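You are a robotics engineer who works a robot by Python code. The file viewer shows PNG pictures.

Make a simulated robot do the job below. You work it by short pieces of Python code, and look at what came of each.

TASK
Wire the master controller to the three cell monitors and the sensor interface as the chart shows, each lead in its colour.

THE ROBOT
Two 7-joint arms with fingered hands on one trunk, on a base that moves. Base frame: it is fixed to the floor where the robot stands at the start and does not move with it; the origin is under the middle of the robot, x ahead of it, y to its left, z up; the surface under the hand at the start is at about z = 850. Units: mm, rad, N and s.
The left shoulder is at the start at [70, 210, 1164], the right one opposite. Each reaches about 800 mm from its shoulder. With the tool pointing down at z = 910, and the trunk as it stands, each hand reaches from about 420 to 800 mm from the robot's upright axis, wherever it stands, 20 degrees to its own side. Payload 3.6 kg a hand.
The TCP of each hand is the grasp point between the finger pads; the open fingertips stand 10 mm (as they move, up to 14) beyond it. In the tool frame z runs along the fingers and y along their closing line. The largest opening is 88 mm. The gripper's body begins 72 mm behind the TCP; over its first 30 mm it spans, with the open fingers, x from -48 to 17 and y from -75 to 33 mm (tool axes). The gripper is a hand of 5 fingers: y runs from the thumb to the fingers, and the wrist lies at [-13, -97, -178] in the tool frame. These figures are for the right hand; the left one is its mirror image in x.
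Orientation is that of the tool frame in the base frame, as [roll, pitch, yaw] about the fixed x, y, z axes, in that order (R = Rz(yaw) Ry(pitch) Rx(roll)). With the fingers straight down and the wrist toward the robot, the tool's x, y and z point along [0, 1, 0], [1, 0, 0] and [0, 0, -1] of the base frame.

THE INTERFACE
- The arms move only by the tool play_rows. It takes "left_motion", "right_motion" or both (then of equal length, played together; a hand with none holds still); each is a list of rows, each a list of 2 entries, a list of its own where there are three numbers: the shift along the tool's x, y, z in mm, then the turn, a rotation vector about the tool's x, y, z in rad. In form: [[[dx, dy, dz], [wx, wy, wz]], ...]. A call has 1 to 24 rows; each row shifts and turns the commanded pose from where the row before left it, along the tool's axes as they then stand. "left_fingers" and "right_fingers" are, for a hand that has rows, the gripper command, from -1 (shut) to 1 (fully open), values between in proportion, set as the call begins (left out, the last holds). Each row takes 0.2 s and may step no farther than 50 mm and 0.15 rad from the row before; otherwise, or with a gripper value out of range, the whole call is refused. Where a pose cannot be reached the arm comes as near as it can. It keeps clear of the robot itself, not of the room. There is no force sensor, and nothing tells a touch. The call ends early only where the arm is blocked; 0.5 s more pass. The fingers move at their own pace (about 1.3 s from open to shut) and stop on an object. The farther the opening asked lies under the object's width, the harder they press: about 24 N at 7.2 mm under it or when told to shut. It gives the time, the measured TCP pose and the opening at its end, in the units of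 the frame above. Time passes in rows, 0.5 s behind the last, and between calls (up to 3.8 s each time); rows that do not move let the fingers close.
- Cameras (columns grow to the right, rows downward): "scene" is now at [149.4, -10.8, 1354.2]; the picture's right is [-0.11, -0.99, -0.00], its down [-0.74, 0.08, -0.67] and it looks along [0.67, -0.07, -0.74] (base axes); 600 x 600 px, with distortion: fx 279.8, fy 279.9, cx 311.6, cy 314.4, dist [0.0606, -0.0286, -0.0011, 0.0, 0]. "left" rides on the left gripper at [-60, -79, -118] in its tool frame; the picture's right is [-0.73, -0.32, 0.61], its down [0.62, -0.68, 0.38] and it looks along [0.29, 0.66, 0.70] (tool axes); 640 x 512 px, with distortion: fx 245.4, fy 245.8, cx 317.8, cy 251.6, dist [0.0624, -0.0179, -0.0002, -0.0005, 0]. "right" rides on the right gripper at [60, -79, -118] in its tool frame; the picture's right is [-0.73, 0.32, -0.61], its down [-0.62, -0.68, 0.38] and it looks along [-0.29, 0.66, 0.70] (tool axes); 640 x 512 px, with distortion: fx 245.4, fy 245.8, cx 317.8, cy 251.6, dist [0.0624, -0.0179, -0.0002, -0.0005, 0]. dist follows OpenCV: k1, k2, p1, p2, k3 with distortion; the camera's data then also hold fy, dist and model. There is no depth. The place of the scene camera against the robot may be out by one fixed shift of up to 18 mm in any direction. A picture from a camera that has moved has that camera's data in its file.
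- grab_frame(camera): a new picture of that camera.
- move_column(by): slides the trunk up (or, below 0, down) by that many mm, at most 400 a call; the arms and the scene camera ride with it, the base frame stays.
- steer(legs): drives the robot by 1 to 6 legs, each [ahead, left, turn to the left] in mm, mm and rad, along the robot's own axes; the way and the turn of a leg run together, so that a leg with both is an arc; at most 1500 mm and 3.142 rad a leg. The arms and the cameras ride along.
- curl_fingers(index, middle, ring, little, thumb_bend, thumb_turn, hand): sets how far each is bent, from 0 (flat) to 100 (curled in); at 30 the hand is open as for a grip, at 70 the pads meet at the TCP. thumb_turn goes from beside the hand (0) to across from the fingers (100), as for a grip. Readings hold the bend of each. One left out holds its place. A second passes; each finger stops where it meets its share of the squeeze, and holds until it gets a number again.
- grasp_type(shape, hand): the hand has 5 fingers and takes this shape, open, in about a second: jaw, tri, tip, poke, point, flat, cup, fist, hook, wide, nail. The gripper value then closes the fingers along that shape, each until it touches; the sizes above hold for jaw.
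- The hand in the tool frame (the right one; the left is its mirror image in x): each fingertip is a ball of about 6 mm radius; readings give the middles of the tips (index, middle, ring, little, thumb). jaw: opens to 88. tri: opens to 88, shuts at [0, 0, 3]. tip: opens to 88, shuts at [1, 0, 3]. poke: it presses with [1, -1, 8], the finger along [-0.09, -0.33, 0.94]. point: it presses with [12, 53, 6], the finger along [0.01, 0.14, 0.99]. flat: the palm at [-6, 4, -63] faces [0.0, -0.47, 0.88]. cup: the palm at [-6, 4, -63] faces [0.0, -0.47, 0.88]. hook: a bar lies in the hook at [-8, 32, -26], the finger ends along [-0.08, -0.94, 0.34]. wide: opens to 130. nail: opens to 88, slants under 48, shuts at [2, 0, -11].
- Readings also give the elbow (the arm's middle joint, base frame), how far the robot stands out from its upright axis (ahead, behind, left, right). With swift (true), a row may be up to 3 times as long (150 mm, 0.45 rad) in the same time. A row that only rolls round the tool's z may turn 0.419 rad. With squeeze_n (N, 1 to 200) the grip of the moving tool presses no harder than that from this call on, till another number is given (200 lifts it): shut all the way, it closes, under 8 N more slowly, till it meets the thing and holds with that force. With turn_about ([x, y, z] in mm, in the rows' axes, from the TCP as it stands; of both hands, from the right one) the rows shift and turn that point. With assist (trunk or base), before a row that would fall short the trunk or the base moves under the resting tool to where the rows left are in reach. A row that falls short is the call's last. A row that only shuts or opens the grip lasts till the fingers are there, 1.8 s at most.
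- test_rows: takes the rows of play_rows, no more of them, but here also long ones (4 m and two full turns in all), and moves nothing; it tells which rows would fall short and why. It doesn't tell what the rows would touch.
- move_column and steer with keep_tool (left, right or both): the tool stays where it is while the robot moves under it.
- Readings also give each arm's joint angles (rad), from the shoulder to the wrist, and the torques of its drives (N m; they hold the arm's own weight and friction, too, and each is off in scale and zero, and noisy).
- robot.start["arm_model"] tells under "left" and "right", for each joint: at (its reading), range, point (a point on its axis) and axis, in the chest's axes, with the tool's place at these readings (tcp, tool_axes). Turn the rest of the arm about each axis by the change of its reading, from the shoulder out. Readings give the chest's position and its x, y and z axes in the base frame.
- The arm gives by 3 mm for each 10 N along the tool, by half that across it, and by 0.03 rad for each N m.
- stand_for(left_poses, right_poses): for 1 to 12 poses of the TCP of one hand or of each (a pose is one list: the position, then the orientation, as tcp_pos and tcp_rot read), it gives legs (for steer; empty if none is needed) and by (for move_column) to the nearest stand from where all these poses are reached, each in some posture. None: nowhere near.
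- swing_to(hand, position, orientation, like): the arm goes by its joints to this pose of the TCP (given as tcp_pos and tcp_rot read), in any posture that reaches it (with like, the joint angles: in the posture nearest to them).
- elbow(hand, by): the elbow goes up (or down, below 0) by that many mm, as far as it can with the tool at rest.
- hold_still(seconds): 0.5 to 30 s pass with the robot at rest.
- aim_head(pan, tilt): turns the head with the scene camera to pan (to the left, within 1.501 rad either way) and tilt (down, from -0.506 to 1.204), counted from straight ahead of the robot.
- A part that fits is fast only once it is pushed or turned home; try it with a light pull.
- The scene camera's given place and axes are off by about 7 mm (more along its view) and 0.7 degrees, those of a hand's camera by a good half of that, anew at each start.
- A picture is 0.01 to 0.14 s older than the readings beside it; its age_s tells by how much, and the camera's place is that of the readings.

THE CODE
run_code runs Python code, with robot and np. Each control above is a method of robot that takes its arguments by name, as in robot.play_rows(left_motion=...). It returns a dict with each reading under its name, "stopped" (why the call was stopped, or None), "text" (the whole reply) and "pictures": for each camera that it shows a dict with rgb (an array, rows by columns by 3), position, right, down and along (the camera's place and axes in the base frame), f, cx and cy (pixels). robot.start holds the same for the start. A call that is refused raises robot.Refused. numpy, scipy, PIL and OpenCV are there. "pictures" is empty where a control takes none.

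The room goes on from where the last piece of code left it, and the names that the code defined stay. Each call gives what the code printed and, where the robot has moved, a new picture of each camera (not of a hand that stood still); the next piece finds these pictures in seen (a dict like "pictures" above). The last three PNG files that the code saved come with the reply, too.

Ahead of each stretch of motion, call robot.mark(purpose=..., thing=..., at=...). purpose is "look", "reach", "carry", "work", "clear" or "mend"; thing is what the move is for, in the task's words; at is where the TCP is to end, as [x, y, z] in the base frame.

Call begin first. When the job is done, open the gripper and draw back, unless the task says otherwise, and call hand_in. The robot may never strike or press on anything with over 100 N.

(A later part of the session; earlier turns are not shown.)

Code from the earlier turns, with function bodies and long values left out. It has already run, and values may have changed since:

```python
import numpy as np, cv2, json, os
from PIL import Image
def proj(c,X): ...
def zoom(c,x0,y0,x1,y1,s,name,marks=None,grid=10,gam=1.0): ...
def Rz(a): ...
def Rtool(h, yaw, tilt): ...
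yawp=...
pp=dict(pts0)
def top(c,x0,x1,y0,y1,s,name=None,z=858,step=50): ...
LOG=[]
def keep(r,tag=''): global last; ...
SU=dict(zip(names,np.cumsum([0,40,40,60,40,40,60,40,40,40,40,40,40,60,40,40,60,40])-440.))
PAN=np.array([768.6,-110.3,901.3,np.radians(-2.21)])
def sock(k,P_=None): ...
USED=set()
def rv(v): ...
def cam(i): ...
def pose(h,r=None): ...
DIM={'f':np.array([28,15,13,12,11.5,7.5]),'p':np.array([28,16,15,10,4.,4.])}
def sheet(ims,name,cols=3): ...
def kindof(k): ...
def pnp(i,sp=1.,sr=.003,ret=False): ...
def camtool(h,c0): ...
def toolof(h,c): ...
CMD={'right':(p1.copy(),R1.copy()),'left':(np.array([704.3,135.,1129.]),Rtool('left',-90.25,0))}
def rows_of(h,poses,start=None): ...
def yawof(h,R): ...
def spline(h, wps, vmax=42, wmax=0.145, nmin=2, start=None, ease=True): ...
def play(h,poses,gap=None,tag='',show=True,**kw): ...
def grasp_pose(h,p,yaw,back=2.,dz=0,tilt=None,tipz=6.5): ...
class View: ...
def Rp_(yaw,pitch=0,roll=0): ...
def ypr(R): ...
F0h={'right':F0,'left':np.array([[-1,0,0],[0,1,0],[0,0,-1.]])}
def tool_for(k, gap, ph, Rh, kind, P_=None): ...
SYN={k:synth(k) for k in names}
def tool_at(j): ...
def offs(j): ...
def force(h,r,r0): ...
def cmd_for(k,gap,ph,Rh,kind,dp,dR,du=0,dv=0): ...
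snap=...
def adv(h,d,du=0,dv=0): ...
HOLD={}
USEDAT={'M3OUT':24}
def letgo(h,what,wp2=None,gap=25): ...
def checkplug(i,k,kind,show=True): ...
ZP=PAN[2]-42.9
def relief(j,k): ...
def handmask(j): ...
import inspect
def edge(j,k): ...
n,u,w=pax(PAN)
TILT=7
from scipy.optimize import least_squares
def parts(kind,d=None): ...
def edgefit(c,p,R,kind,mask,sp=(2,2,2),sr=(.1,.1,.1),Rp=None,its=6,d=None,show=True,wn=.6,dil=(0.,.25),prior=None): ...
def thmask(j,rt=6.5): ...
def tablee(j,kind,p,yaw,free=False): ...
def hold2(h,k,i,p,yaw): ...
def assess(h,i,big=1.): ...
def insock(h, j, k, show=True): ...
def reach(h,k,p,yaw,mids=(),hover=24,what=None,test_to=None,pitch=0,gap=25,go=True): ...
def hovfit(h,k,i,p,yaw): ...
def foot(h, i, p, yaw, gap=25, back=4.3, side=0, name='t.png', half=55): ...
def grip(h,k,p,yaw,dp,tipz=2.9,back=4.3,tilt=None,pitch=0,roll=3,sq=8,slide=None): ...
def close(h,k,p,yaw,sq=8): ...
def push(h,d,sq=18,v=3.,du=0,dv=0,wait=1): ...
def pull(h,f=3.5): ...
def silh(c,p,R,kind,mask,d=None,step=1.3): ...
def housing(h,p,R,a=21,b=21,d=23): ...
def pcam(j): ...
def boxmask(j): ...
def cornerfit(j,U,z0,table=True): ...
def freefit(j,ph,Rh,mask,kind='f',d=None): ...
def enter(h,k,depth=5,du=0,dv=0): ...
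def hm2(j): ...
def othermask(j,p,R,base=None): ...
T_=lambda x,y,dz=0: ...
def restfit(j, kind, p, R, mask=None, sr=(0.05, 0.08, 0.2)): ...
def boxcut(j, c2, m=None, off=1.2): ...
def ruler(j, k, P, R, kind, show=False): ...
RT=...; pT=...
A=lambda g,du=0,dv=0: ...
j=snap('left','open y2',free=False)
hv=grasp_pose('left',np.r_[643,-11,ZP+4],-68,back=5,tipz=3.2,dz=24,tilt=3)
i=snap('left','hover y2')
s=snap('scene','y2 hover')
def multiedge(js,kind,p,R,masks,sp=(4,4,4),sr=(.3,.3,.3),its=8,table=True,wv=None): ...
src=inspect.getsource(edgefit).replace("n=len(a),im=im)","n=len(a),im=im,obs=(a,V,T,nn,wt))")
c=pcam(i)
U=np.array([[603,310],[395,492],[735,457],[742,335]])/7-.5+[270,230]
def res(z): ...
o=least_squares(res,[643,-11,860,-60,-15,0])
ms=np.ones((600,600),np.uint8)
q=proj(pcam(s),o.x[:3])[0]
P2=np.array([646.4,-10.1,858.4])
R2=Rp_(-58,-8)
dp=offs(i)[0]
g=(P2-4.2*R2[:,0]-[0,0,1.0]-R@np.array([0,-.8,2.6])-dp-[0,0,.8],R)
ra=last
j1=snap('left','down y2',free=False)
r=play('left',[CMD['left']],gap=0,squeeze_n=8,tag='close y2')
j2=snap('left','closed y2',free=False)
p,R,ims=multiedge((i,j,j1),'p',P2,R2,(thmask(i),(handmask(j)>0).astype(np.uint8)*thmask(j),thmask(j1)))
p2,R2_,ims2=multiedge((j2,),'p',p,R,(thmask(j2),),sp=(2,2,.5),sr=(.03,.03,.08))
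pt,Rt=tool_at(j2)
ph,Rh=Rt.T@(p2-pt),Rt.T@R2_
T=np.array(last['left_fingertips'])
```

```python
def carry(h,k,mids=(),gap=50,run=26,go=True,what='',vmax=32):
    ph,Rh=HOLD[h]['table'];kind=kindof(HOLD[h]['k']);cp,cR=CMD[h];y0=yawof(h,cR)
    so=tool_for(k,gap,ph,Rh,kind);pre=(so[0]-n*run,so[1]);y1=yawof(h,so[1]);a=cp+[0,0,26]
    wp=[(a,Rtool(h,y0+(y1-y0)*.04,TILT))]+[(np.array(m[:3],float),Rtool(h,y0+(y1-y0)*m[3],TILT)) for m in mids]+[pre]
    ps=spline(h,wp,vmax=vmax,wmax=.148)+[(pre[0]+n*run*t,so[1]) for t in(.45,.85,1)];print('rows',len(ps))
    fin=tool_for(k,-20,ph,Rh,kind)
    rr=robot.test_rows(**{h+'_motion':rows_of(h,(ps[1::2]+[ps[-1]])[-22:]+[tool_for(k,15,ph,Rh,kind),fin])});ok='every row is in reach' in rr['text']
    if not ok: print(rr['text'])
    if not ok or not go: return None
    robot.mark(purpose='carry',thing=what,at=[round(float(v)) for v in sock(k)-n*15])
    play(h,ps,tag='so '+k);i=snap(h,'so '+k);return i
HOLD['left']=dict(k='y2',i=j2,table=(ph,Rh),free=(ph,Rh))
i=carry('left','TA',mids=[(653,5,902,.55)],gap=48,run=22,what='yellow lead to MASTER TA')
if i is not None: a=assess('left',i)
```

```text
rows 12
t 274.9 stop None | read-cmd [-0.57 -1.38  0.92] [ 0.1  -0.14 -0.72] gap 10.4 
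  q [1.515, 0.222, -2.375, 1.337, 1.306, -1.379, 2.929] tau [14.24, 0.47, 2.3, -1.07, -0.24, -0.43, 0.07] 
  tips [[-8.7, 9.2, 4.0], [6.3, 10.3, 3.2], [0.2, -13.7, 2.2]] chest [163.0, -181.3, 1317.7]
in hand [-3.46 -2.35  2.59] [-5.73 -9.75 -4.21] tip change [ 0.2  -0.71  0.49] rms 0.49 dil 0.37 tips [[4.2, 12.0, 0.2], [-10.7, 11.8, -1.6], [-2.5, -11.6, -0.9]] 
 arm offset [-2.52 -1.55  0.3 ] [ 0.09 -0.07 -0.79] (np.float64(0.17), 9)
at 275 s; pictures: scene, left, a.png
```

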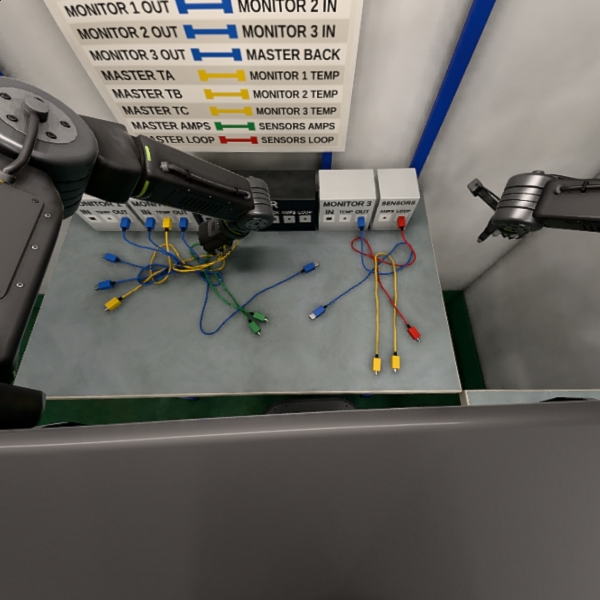

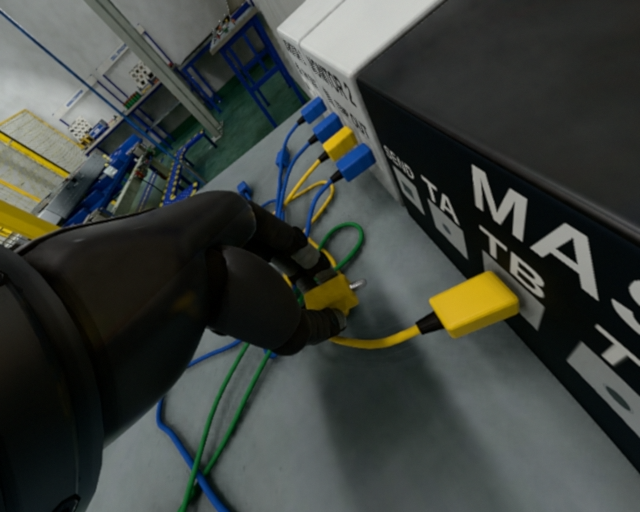

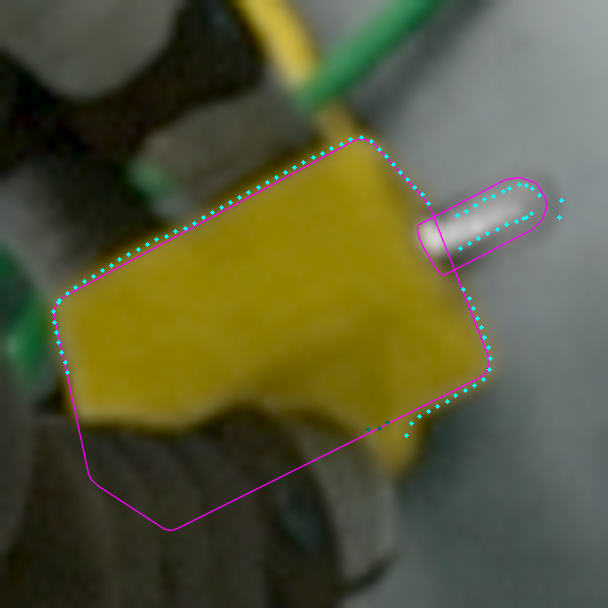

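```python
def tomouth(h,k,gap=3.,ref=None):
    H=HOLD[h];kind=kindof(H['k']);H['sock']=k;A=lambda g,du=0,dv=0:cmd_for(k,g,*H['est'],kind,H['dp'],H['dR'],du,dv);H['A']=A
    H['r0']=play(h,spline(h,[A(18),A(gap)],vmax=13),tag='mouth '+k,show=False)
    j=snap(h,'mouth '+k,lm=False,free=False);ims=[]
    if ref is not None: c3,a=ruler(j,*ref);ims.append(a)
    else: c3,d=edge(j,k)
    pt,Rt=toolof(h,c3);print('offset cam',toolof(h,cam(j))[0]-CMD[h][0],'read',pose(h)[0]-CMD[h][0],'assumed',H['dp'])
    p,R=H['est']
    try:
        p2,R2,I=edgefit(camtool(h,LOG[j]['c']),p,R,kind,boxcut(j,c3,thmask(j,7.5)),sp=(1,.3,.3),sr=(.02,.015,.03),dil=(.35,.1),wn=.3);ims.append(I['im']);print('moved in pinch',R.T@(p2-p),ypr(R.T@R2),I['n'])
    except Exception: pass
    e=(pt+Rt@(p+R[:,0]*(14+DIM[kind][3]))-sock(k))@np.array([n,u,w]).T;print('tip n,u,w',e,'ypr',ypr(Rz(PAN[3]).T@Rt@R))
    if ims: sheet(ims,'a.png')
    return e
def feed(h,d,du=0,dv=0,sq=12):
    H=HOLD[h];k=H['sock'];robot.mark(purpose='work',thing='plug into '+k,at=[round(float(v)) for v in sock(k)-n*15])
    a=adv(h,.8,du,dv);r=play(h,[a]+spline(h,[adv(h,d,du,dv)],vmax=2.5,nmin=2,start=a),gap=0,squeeze_n=sq,tag='enter '+k);F=force(h,r,H['r0']);print('F',F)
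    j=snap(h,'entered '+k,lm=False,free=False);H['so']=insock(h,j,k);return j
H=HOLD['left'];H['est']=(np.array([-3.46,-2.35,2.6]),F0h['left']@Rp_(-6.4,-8.8,-4));H['dp'][1]=-1.9
e=tomouth('left','TA',3.,('TB',pT,RT,'p'))
```

```text
mouth TA TB seen off by [ 0.47 -0.7  -0.  ] rms 0.35 n 29 tool-cmd [-1.51 -1.95  1.53]
offset cam [-1.01 -1.27  1.53] read [-1.52 -1.88  1.32] assumed [-2.52 -1.9   0.3 ]
moved in pinch [0.42 0.1  0.09] [-0.31 -0.07  0.02] 29
tip n,u,w [-1.98 -0.05  1.28] ypr [0.11 0.12 0.11]
at 277 s; pictures: scene, left, a.png
```

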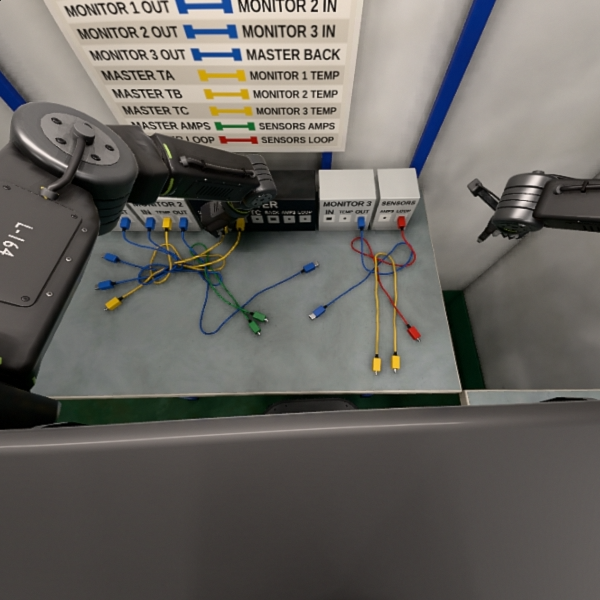

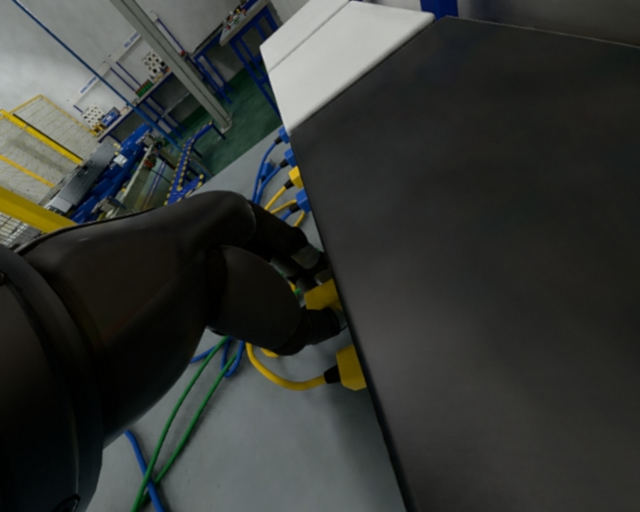

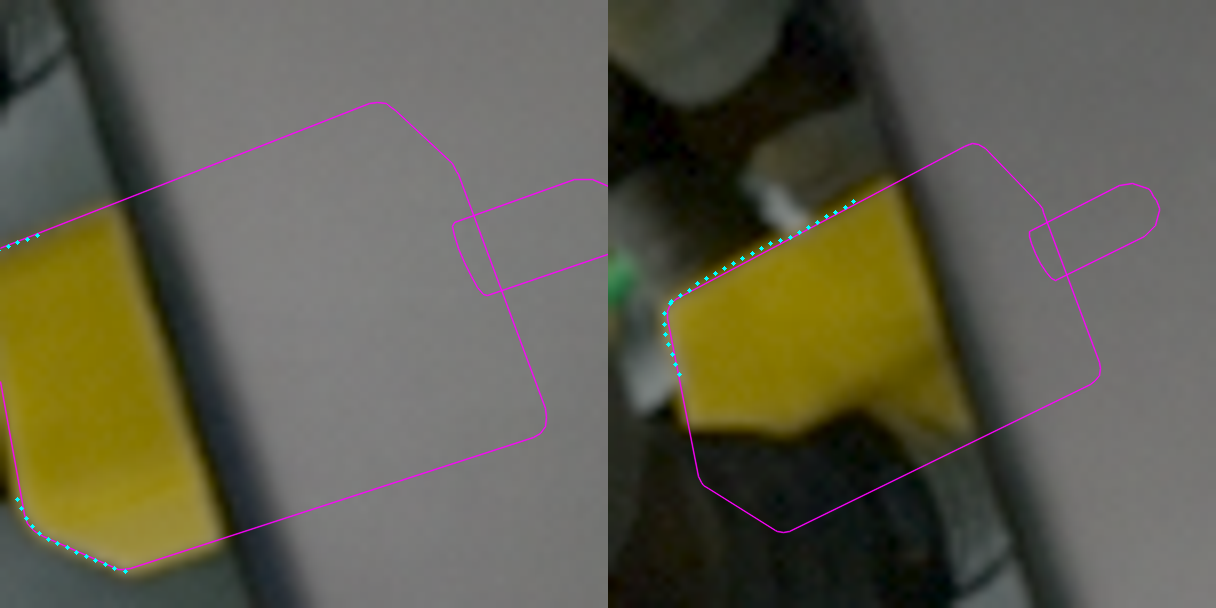

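```python
j=feed('left',5.6,0,-.65)
c3,a=ruler(j,'TB',pT,RT,'p')
```

```text
t 277.6 stop None | read-cmd [-3.21 -1.54  0.37] [ 0.19 -0.23 -0.77] gap 9.3 
  q [1.419, 0.129, -2.313, 0.967, 1.36, -1.382, 2.721] tau [16.24, -0.17, 2.27, -2.02, -0.71, 0.09, 0.15] 
  tips [[-8.7, 9.2, 4.0], [8.3, 11.1, 3.8], [0.1, -14.0, 3.2]] chest [161.5, -182.3, 1316.3]
F [ 2.8  -0.26 -0.5 ]
tcp-panel 25.0 edge -0.6 | stands out 6.9 (sd 0.4) moved in pinch [0.1 0.2 0.1] turn [-0.  0. -0.] | u,w -1.1 0.1 rms 0.14 n 17
Traceback (most recent call last):
  File "code173", line 3, in <module>
    c3,a=ruler(j,'TB',pT,RT,'p')
         ~~~~~^^^^^^^^^^^^^^^^^^
  File "code164", line 12, in ruler
    c2=cam(j);p,R_,I=edgefit(c2,P,R,kind,boxcut(j,c2,thmask(j),2.),sp=(3,3,1e-3),sr=(1e-3,)*3,wn=0,dil=(.35,.1),its=9);c3=dict(c2);c3['position']=c2['position']-(p-P)
                     ~~~~~~~^^^^^^^^^^^^^^^^^^^^^^^^^^^^^^^^^^^^^^^^^^^^^^^^^^^^^^^^^^^^^^^^^^^^^^^^^^^^^^^^^^^^^^^^^^
IndexError: too many indices for array: array is 1-dimensional, but 2 were indexed
at 278 s; pictures: scene, left, a.png
```

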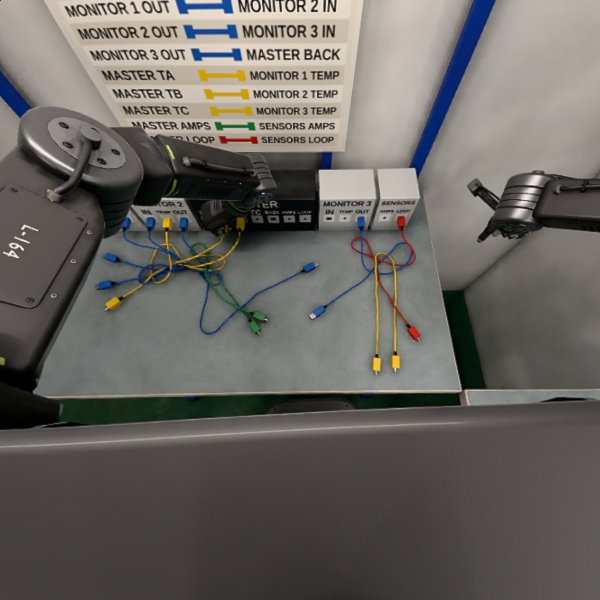

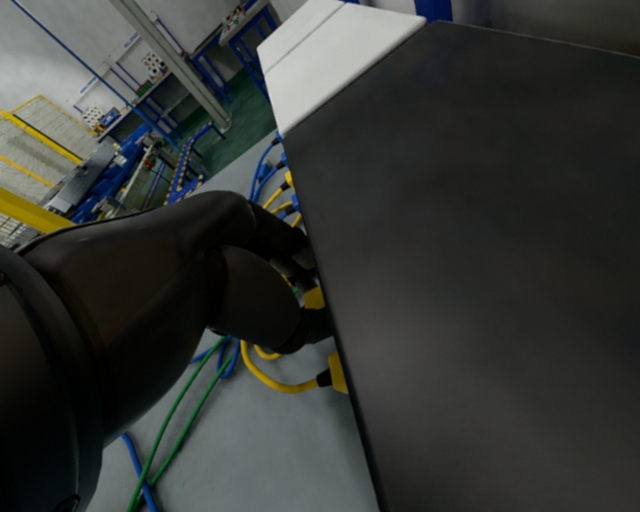

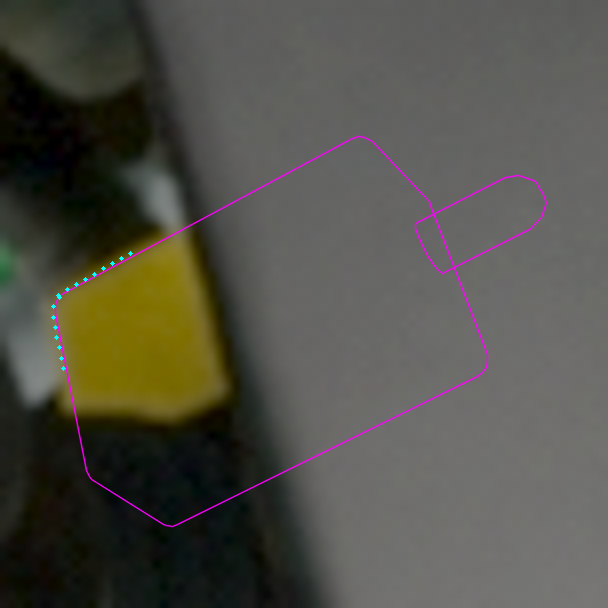

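```python
F,j=push('left',15.)
s=snap('scene','TA pressed');print('relief',[(k,relief(s,k)) for k in ('TA','TB','M2T','M2OUT')])
```

```text
t 279.7 stop None | read-cmd [-6.8  -1.42  1.47] [ 0.27  0.29 -0.53] gap 8.1 
  q [1.382, 0.084, -2.293, 0.829, 1.374, -1.386, 2.634] tau [21.18, -1.27, 2.97, -4.22, -2.09, 1.65, 0.44] 
  tips [[-6.0, 9.1, 3.2], [8.7, 10.6, 2.1], [2.9, -12.1, 2.5]] chest [157.8, -180.7, 1316.6]
F [13.3  -2.23  0.06] tcp-panel 13.6, would stand out -4.4 without slip; tips flexed 2.1
relief [('TA', 30.75), ('TB', 33.63), ('M2T', 31.88), ('M2OUT', 31.49)]
at 280 s; pictures: scene, left
```

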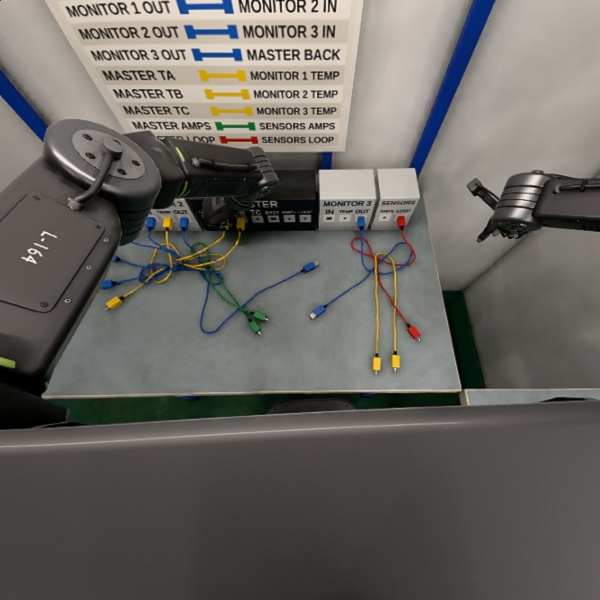

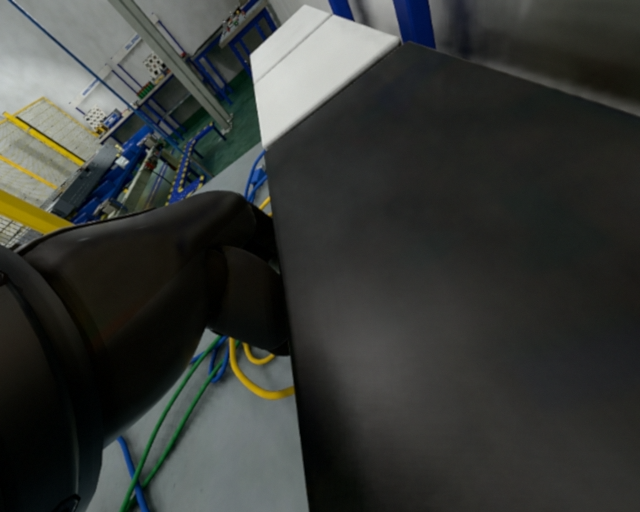

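```python
F=pull('left',4.5)
if F[0]<-1.5:
    i=letgo('left','yellow lead at MASTER TA',wp2=[(sock('TB')-n*38-u*14+w*32,Rtool('left',-6,18))],gap=23)
    a=checkplug(i,'TA','p');b=checkplug(i,'TB','p');sheet([a,b],'a.png');print(offs(i)[0],pnp(i,.5,.0012)[1:])
    s=snap('scene','TA free');print('relief',[(k,relief(s,k)) for k in ('TA','TB','M2T','M2OUT')])
```

```text
t 281.4 stop None | read-cmd [ 0.98 -3.53  1.17] [ 0.24 -0.05 -0.94] gap 9.5 
  q [1.412, 0.103, -2.327, 0.909, 1.384, -1.368, 2.688] tau [14.91, 0.77, 1.02, -1.29, 0.21, -0.85, 0.11] 
  tips [[-3.9, 8.7, 4.4], [7.9, 10.0, 2.1], [0.3, -12.8, 1.4]] chest [161.7, -182.6, 1316.7]
pull F [-3.38  1.3   0.27]
TA stands out 0.70 mm side [-0.7   0.21  0.08] ypr [0.65 0.01 3.03] err 8.2 sd 0.09
TB stands out 0.74 mm side [-0.74  0.57  0.04] ypr [-0.37 -0.43 -1.2 ] err 9.2 sd 0.07
[-2.2  -2.67 -0.96] (np.float64(0.19), 8)
relief [('TA', 34.47), ('TB', 33.08), ('M2T', 32.02), ('M2OUT', 31.29)]
at 284 s; pictures: scene, left, a.png
```

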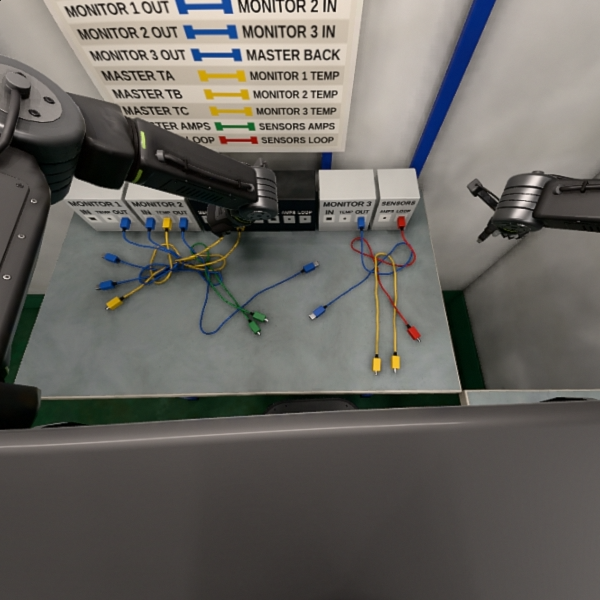

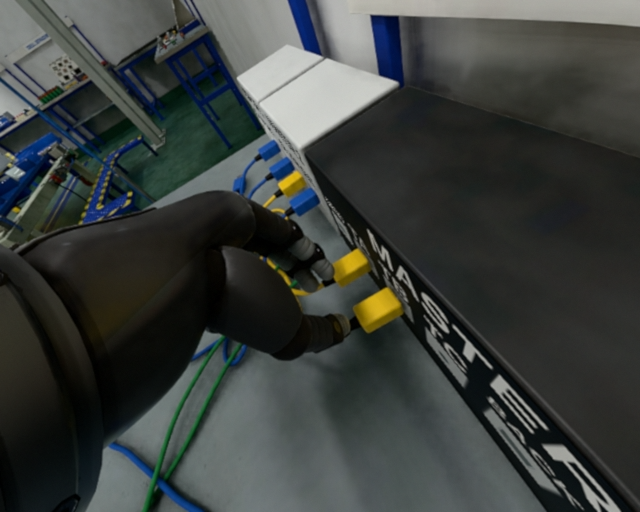

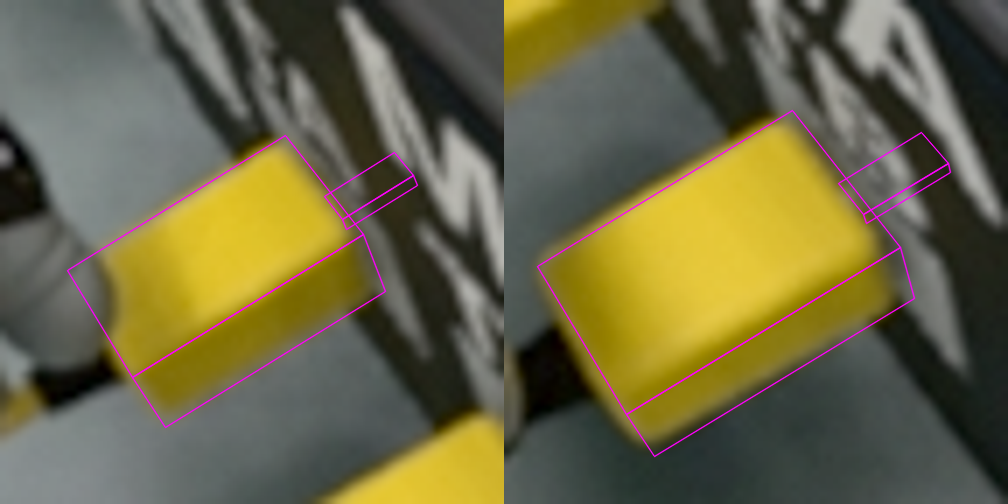

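```python
KIND={k:('f' if k in('M1IN','M1OUT','M2IN','M2OUT','SEND','BACK','M3IN','M3OUT') else 'p') for k in SU}
def seat(j,k,show=False):
    c=pcam(j);h=LOG[j]['cam'];m=(thmask(j,9)*(handmask(j)>0)).astype(np.uint8);R0=Rz(PAN[3]);q=proj(c,sock(k)-n*14)[0]
    if not(25<q[0]<615 and 25<q[1]<487) or (sock(k)-c['position'])@n<6: return None
    # the body alone; the nose is inside
    try: p,R,I=edgefit(c,sock(k)-n*14.3,R0,KIND[k],m,sp=(3,.7,.3),sr=(.07 if KIND[k]=='p' else .03,.025,.04),Rp=R0,wn=0,dil=(.3,.15),its=8,show=show)
    except Exception: return None
    if (I['obs'][0]==0).sum()<45: return None
    x=p+R[:,0]*14-sock(k);return -x@n,I,ypr(R0.T@R)
for j in [k for k,e in enumerate(LOG) if e['cam']!='scene' and (e['tag'].startswith('clear') or e['tag'].startswith('so ') or e['tag'].startswith('back') or e['tag'] in('eased b8','shifted b8','hover y2','closed y2','open y2'))]:
    out=[]
    for k in USED:
        if USEDAT.get(k,0)<=j:
            r_=seat(j,k)
            if r_: out.append('%s %.2f(sd %.2f rms %.2f dil %.1f)'%(k,r_[0],r_[1]['sd'][0],r_[1]['rms'],r_[1]['dil']))
    if out: print(j,LOG[j]['tag'],' | '.join(out))
```

```text
40 clear SLOOP M3OUT -0.24(sd 0.14 rms 0.26 dil -0.3)
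52 clear SLOOP M3OUT -0.31(sd 0.19 rms 0.25 dil -0.2) | SLOOP 0.21(sd 0.25 rms 0.29 dil -0.0)
66 clear M2OUT M2OUT -0.43(sd 0.22 rms 0.23 dil 0.1) | M3OUT 1.01(sd 0.59 rms 0.39 dil 0.3)
69 so TB M2OUT -0.62(sd 0.30 rms 0.26 dil 0.3)
85 clear TB TB 0.90(sd 0.21 rms 0.44 dil 0.3)
89 so M2T M2OUT -0.42(sd 0.09 rms 0.30 dil 0.1)
97 clear M2T M2OUT -0.37(sd 0.16 rms 0.26 dil 0.1) | M2T 0.30(sd 0.18 rms 0.31 dil 0.1)
102 so M2IN M2OUT -0.30(sd 0.09 rms 0.36 dil -0.2) | M2T 0.11(sd 0.09 rms 0.32 dil -0.0)
107 clear M2IN M2OUT -0.26(sd 0.14 rms 0.24 dil -0.2) | M2IN -0.49(sd 0.21 rms 0.21 dil 0.1) | M2T 0.24(sd 0.16 rms 0.29 dil 0.0)
111 so M1OUT M2IN -0.37(sd 0.09 rms 0.33 dil 0.0)
115 back M1OUT M2IN -0.16(sd 0.09 rms 0.40 dil 0.0)
116 eased b8 M2IN -0.37(sd 0.07 rms 0.26 dil 0.3)
118 shifted b8 M2IN -0.13(sd 0.05 rms 0.26 dil 0.1)
122 so M1OUT M2OUT 17.70(sd 0.53 rms 6.93 dil 0.4) | M2IN -0.40(sd 0.11 rms 0.32 dil 0.1)
127 clear M1OUT M1OUT -0.44(sd 0.22 rms 0.21 dil 0.1) | M2IN -0.34(sd 0.17 rms 0.30 dil -0.0)
132 so TA M2OUT -0.63(sd 0.24 rms 0.35 dil 0.4) | M2IN -0.58(sd 0.35 rms 0.28 dil 0.4) | M2T 0.73(sd 0.23 rms 0.40 dil 0.4) | TB 0.73(sd 0.10 rms 0.38 dil 0.1)
136 back TA M2OUT -1.77(sd 0.27 rms 0.40 dil 0.4) | M3OUT 0.52(sd 0.69 rms 3.68 dil 0.6) | M2IN -1.54(sd 0.39 rms 0.33 dil 0.3) | M2T -0.07(sd 0.25 rms 0.39 dil 0.4) | TB -0.37(sd 0.07 rms 0.27 dil 0.1)
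139 open y2 TB 1.49(sd 0.82 rms 0.29 dil 0.4)
141 hover y2 TB 1.73(sd 0.52 rms 0.32 dil 0.4)
144 closed y2 M2OUT -0.48(sd 0.54 rms 0.25 dil 0.4) | M2T -0.84(sd 0.56 rms 0.59 dil 0.3) | TB 1.79(sd 0.54 rms 0.41 dil 0.5)
145 so TA M2OUT -0.68(sd 0.25 rms 0.36 dil 0.5) | M2IN -0.50(sd 0.35 rms 0.25 dil 0.3) | M2T 0.81(sd 0.24 rms 0.40 dil 0.4) | TB 0.82(sd 0.08 rms 0.31 dil 0.1)
150 clear TA M2OUT -0.70(sd 0.37 rms 0.34 dil 0.3) | TA 0.93(sd 0.19 rms 0.22 dil 0.2) | M2T 0.88(sd 0.34 rms 0.35 dil 0.3) | TB 0.97(sd 0.13 rms 0.31 dil 0.2)
at 284 s; pictures: none, as the robot has not moved
```

```python
print([ (j_['range']) for j_ in robot.start['arm_model']['right']['joints']] if 'joints' in robot.start['arm_model']['right'] else robot.start['arm_model']['right'].keys())
top(pcam(s),340,820,-520,400,1.9,'t.png')
```

```text
dict_keys(['at', 'range', 'point', 'axis', 'slides', 'tcp', 'tool_axes'])
at 284 s; pictures: t.png
```

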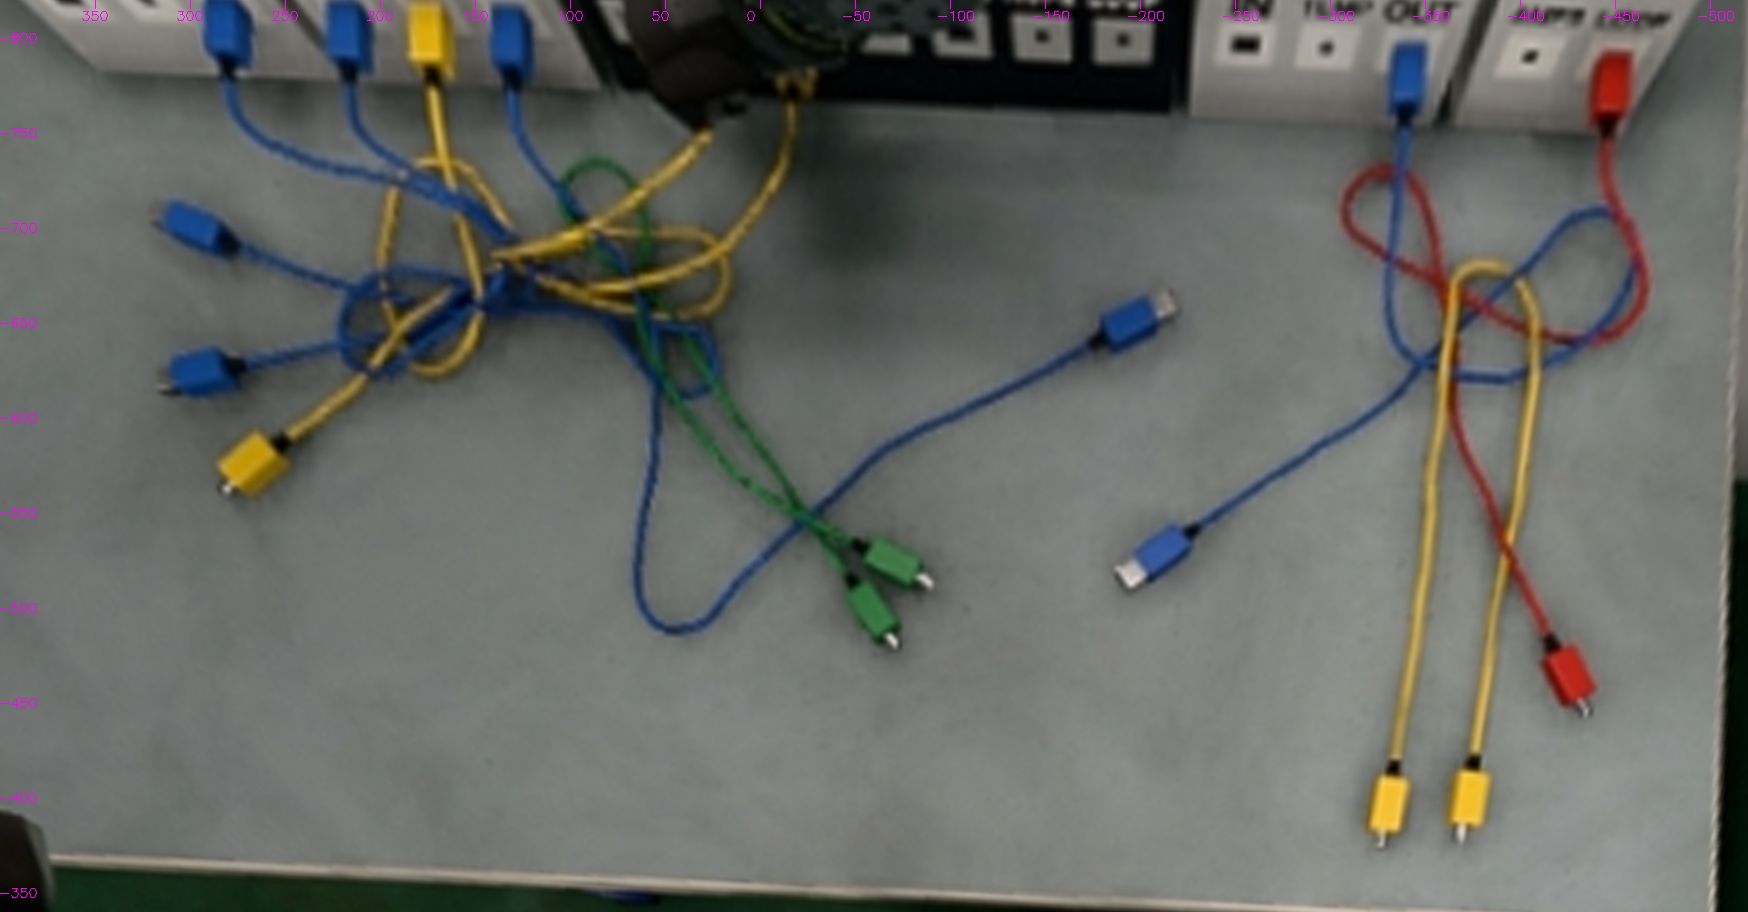

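```python
import inspect, time
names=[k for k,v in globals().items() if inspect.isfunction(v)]
print(names)
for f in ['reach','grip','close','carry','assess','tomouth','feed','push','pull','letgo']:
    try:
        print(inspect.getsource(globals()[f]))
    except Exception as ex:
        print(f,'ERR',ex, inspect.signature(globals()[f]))
```

```text
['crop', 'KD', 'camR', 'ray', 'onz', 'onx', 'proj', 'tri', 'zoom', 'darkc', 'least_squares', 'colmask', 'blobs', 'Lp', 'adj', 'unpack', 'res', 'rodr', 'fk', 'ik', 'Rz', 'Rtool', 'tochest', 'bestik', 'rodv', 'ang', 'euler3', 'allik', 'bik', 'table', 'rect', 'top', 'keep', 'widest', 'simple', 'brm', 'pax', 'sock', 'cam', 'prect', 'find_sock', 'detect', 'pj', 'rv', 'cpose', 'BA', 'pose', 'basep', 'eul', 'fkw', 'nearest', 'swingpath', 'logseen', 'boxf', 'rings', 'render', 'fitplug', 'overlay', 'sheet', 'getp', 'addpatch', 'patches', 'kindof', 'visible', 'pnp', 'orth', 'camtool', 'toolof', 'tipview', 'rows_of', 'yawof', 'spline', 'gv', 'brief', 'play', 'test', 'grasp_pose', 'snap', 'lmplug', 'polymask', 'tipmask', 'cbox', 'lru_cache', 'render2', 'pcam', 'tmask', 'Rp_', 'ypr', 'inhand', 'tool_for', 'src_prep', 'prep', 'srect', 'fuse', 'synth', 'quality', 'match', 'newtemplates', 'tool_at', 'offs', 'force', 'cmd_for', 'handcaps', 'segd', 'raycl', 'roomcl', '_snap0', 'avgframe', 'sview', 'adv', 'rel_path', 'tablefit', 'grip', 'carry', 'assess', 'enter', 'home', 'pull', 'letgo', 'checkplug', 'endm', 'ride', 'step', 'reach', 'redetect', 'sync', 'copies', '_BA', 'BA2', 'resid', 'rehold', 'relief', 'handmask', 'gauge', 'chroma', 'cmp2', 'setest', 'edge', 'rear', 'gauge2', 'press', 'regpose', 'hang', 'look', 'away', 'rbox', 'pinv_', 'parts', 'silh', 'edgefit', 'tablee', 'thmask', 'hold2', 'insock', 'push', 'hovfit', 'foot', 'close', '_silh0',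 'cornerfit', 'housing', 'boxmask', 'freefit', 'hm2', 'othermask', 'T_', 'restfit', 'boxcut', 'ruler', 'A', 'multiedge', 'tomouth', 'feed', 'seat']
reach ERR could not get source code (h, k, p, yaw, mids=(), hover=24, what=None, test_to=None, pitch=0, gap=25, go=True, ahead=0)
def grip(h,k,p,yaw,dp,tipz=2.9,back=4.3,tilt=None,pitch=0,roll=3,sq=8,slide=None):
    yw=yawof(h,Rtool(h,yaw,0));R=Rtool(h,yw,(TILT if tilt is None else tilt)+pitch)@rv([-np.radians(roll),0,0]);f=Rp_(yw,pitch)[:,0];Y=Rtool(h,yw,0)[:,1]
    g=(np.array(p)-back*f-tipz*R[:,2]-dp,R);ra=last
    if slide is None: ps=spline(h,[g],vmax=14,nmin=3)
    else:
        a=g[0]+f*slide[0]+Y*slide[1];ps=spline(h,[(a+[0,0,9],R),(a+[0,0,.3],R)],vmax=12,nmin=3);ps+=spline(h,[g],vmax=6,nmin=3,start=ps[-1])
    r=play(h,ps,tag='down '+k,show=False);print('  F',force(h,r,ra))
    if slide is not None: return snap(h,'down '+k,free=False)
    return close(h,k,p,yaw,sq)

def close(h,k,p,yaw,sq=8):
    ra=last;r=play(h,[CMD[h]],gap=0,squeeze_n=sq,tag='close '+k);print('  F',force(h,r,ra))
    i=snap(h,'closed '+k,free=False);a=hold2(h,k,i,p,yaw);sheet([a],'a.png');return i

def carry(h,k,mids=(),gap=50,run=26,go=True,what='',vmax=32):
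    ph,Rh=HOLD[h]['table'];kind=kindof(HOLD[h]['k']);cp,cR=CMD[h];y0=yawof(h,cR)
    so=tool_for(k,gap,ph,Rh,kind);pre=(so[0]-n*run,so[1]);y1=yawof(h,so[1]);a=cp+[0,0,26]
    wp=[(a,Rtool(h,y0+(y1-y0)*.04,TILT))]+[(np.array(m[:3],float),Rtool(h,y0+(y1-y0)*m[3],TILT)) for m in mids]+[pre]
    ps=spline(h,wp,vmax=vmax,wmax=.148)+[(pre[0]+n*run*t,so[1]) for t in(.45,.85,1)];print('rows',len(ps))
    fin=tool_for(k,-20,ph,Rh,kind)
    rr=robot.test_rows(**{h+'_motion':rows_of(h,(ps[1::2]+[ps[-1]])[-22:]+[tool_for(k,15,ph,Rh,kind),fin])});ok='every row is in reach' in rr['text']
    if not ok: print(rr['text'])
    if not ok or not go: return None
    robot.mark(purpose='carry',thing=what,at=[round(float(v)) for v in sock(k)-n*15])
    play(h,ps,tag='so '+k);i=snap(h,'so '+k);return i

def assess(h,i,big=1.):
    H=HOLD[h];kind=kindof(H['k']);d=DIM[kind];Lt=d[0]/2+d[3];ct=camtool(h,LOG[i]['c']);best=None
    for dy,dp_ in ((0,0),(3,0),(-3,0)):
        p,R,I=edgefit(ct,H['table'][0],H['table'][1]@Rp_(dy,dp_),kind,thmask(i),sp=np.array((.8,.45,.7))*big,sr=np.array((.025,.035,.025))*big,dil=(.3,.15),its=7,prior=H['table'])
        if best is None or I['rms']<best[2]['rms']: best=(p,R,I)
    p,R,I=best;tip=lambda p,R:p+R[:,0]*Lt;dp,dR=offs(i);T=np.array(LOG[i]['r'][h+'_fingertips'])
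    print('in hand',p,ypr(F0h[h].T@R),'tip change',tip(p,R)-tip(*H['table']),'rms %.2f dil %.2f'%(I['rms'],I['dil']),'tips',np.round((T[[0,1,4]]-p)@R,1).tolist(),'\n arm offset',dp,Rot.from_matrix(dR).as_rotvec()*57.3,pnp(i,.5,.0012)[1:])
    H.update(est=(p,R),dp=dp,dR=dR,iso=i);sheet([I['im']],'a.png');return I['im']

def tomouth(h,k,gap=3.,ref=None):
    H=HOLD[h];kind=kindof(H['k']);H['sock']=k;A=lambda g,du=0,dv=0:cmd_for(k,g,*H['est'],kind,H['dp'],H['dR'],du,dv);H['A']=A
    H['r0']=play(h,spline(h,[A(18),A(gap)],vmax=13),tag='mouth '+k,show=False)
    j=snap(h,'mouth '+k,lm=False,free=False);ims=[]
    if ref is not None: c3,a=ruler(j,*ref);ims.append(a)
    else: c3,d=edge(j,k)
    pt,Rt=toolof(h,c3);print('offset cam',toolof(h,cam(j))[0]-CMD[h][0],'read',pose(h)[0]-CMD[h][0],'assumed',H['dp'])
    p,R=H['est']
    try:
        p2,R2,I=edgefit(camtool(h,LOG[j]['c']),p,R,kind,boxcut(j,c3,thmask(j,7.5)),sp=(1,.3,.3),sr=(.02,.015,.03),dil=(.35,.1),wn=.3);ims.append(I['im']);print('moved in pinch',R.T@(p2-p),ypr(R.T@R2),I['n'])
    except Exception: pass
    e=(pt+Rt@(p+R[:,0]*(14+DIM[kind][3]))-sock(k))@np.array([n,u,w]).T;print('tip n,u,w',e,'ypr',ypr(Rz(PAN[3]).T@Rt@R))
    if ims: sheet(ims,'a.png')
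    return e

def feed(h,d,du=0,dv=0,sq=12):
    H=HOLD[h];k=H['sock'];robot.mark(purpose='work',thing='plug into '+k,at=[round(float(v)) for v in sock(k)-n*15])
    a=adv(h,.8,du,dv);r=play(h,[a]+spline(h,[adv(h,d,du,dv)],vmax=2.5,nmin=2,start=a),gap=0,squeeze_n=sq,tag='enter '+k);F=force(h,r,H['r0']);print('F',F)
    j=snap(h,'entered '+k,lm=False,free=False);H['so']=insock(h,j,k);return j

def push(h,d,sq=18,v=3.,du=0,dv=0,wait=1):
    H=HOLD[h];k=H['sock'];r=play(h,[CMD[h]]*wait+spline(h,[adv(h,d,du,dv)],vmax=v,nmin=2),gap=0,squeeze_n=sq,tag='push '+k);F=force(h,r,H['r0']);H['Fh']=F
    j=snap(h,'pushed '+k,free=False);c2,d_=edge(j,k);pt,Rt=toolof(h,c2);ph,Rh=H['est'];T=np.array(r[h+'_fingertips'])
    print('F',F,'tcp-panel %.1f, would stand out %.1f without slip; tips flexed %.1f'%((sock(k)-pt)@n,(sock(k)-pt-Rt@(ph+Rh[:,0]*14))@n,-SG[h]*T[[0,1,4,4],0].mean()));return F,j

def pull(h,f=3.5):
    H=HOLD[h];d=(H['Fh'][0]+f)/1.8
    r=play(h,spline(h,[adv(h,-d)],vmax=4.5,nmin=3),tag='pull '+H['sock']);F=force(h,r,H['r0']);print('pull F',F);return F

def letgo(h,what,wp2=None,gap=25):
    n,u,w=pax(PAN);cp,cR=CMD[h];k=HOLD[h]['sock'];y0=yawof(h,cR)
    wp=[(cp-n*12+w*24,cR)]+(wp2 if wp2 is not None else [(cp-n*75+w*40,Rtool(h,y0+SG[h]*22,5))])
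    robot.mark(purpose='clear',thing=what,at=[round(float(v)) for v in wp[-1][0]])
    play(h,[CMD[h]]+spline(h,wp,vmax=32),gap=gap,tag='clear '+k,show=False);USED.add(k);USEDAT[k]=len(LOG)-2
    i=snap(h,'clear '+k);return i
at 284 s; pictures: none, as the robot has not moved
```

```python
s=snap('scene','plan')
c=pcam(s)
Image.fromarray(cv2.resize(LOG[s]['c']['rgb'],None,fx=2,fy=2,interpolation=cv2.INTER_CUBIC)).save('a.png')
top(c,340,800,-520,450,1.9,'t.png');
print(pp,yawp)
print(last['robot x, y, heading'],last['chest position'],pose('left'),pose('right'))
```

```text
Traceback (most recent call last):
  File "code180", line 1, in <module>
    s=snap('scene','plan')
  File "code49", line 12, in snap
    if lm: detect(i);patches(i)
           ~~~~~~^^^
  File "code58", line 6, in detect
    m=match(c,e['cam'],sock(k),*SYN[k],sr=sr)
                       ~~~~^^^
  File "code18", line 9, in sock
    P_=PAN if P_ is None else P_;n,u,w=pax(P_);return P_[:3]+u*SU[k]
                                                               ~~^^^
KeyError: 'crop'
at 284 s; pictures: none, as the robot has not moved
```

```python
names=list(SU);print(names, list(SYN))
s=snap('scene','plan')
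c=pcam(s)
Image.fromarray(cv2.resize(LOG[s]['c']['rgb'],None,fx=2,fy=2,interpolation=cv2.INTER_CUBIC)).save('a.png')
top(c,340,800,-520,450,1.9,'t.png');
print(pp,yawp)
print(last['robot x, y, heading'],last['chest position'],pose('left'),pose('right'))
```

```text
['M1IN', 'M1T', 'M1OUT', 'M2IN', 'M2T', 'M2OUT', 'SEND', 'TA', 'TB', 'TC', 'BACK', 'AMPS', 'LOOP', 'M3IN', 'M3T', 'M3OUT', 'SAMPS', 'SLOOP'] ['M1IN', 'M1T', 'M1OUT', 'M2IN', 'M2T', 'M2OUT', 'SEND', 'TA', 'TB', 'TC', 'BACK', 'AMPS', 'LOOP', 'M3IN', 'M3T', 'M3OUT', 'SAMPS', 'SLOOP']
{'M1IN': array([785.21, 329.43, 901.27]), 'M1T': array([784.24, 289.54, 901.27]), 'M1OUT': array([782.65, 249.67, 901.27]), 'M2IN': array([780.39, 189.67, 901.27]), 'M2T': array([778.77, 149.47, 901.27]), 'M2OUT': array([777.2 , 109.63, 901.27]), 'SEND': array([774.9 ,  49.47, 901.27]), 'TA': array([773.26,   9.61, 901.27]), 'TB': array([771.62, -30.34, 901.27]), 'TC': array([770.12, -70.35, 901.27]), 'BACK': array([ 768.56, -110.31,  901.27]), 'AMPS': array([ 767.08, -150.2 ,  901.27]), 'LOOP': array([ 765.57, -190.25,  901.27]), 'M3IN': array([ 763.14, -250.05,  901.27]), 'M3T': array([ 761.46, -290.09,  901.27]), 'M3OUT': array([ 759.94, -329.73,  901.27]), 'SAMPS': array([ 757.81, -389.9 ,  901.27]), 'SLOOP': array([ 756.03, -429.8 ,  901.27]), 'b1': array([ 688.13, -177.  ,  858.04]), 'b2': array([ 647.94, -196.53,  859.09]), 'b3': array([701.29, 300.94, 858.19]), 'b5': array([ 530.31, -207.65,  857.99]), 'b6': array([ 495.42, -233.79,  858.8 ]), 'b7': array([470.76,  53.81, 857.76]), 'b8': array([444.31,  81.29, 857.71]), 'y2': array([501.26, 272.77, 858.48]), 'y3': array([465.74, 159.71, 859.76]), 'y4': array([467.02, 200.65, 858.87]), 'y5': array([ 394.78, -331.38,  857.35]), 'y6': array([ 386.82, -373.84,  857.4 ]), 'g1': array([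 524.42, -116.29,  857.87]), 'g2': array([496.02, -73.91, 857.69]), 'r1': array([ 476.85, -453.49,  857.01]), 'r2': array([ 459.33, -411.36,  858.05]), 'b4': array([658.33, 314.27, 858.34]), 'y1': array([541.52, 294.84, 856.37])} {'b1': np.float64(-68.0033725820839), 'b2': np.float64(-65.76667573297756), 'b3': np.float64(75.91878269329416), 'b4': np.float64(76.35244210446562), 'b5': np.float64(125.24440511906744), 'b6': np.float64(126.83589265775875), 'b7': np.float64(-146.01727815731664), 'b8': np.float64(-139.16619976760404), 'y1': np.float64(122.05861075441801), 'y2': np.float64(121.8485309837504), 'y3': np.float64(178.20194015568322), 'y4': np.float64(176.98780002968405), 'y5': np.float64(168.14080734887858), 'y6': np.float64(174.26668554760826), 'g1': np.float64(-143.85463603024178), 'g2': np.float64(-127.2141740004899), 'r1': np.float64(-162.95865327244422), 'r2': np.float64(-159.4050929222656)}
[157.6, -181.1, -0.009] [162.2, -181.8, 1316.4] (array([733.2, -16.8, 931.3]), array([[-0.95,  0.11,  0.31],
       [ 0.11,  0.99, -0.03],
       [-0.31,  0.  , -0.95]])) (array([ 651.2, -586.3,  957.5]), array([[ 0.86,  0.5 ,  0.08],
       [ 0.5 , -0.87,  0.05],
       [ 0.09, -0.  , -1.  ]]))
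at 284 s; pictures: a.png, t.png
```

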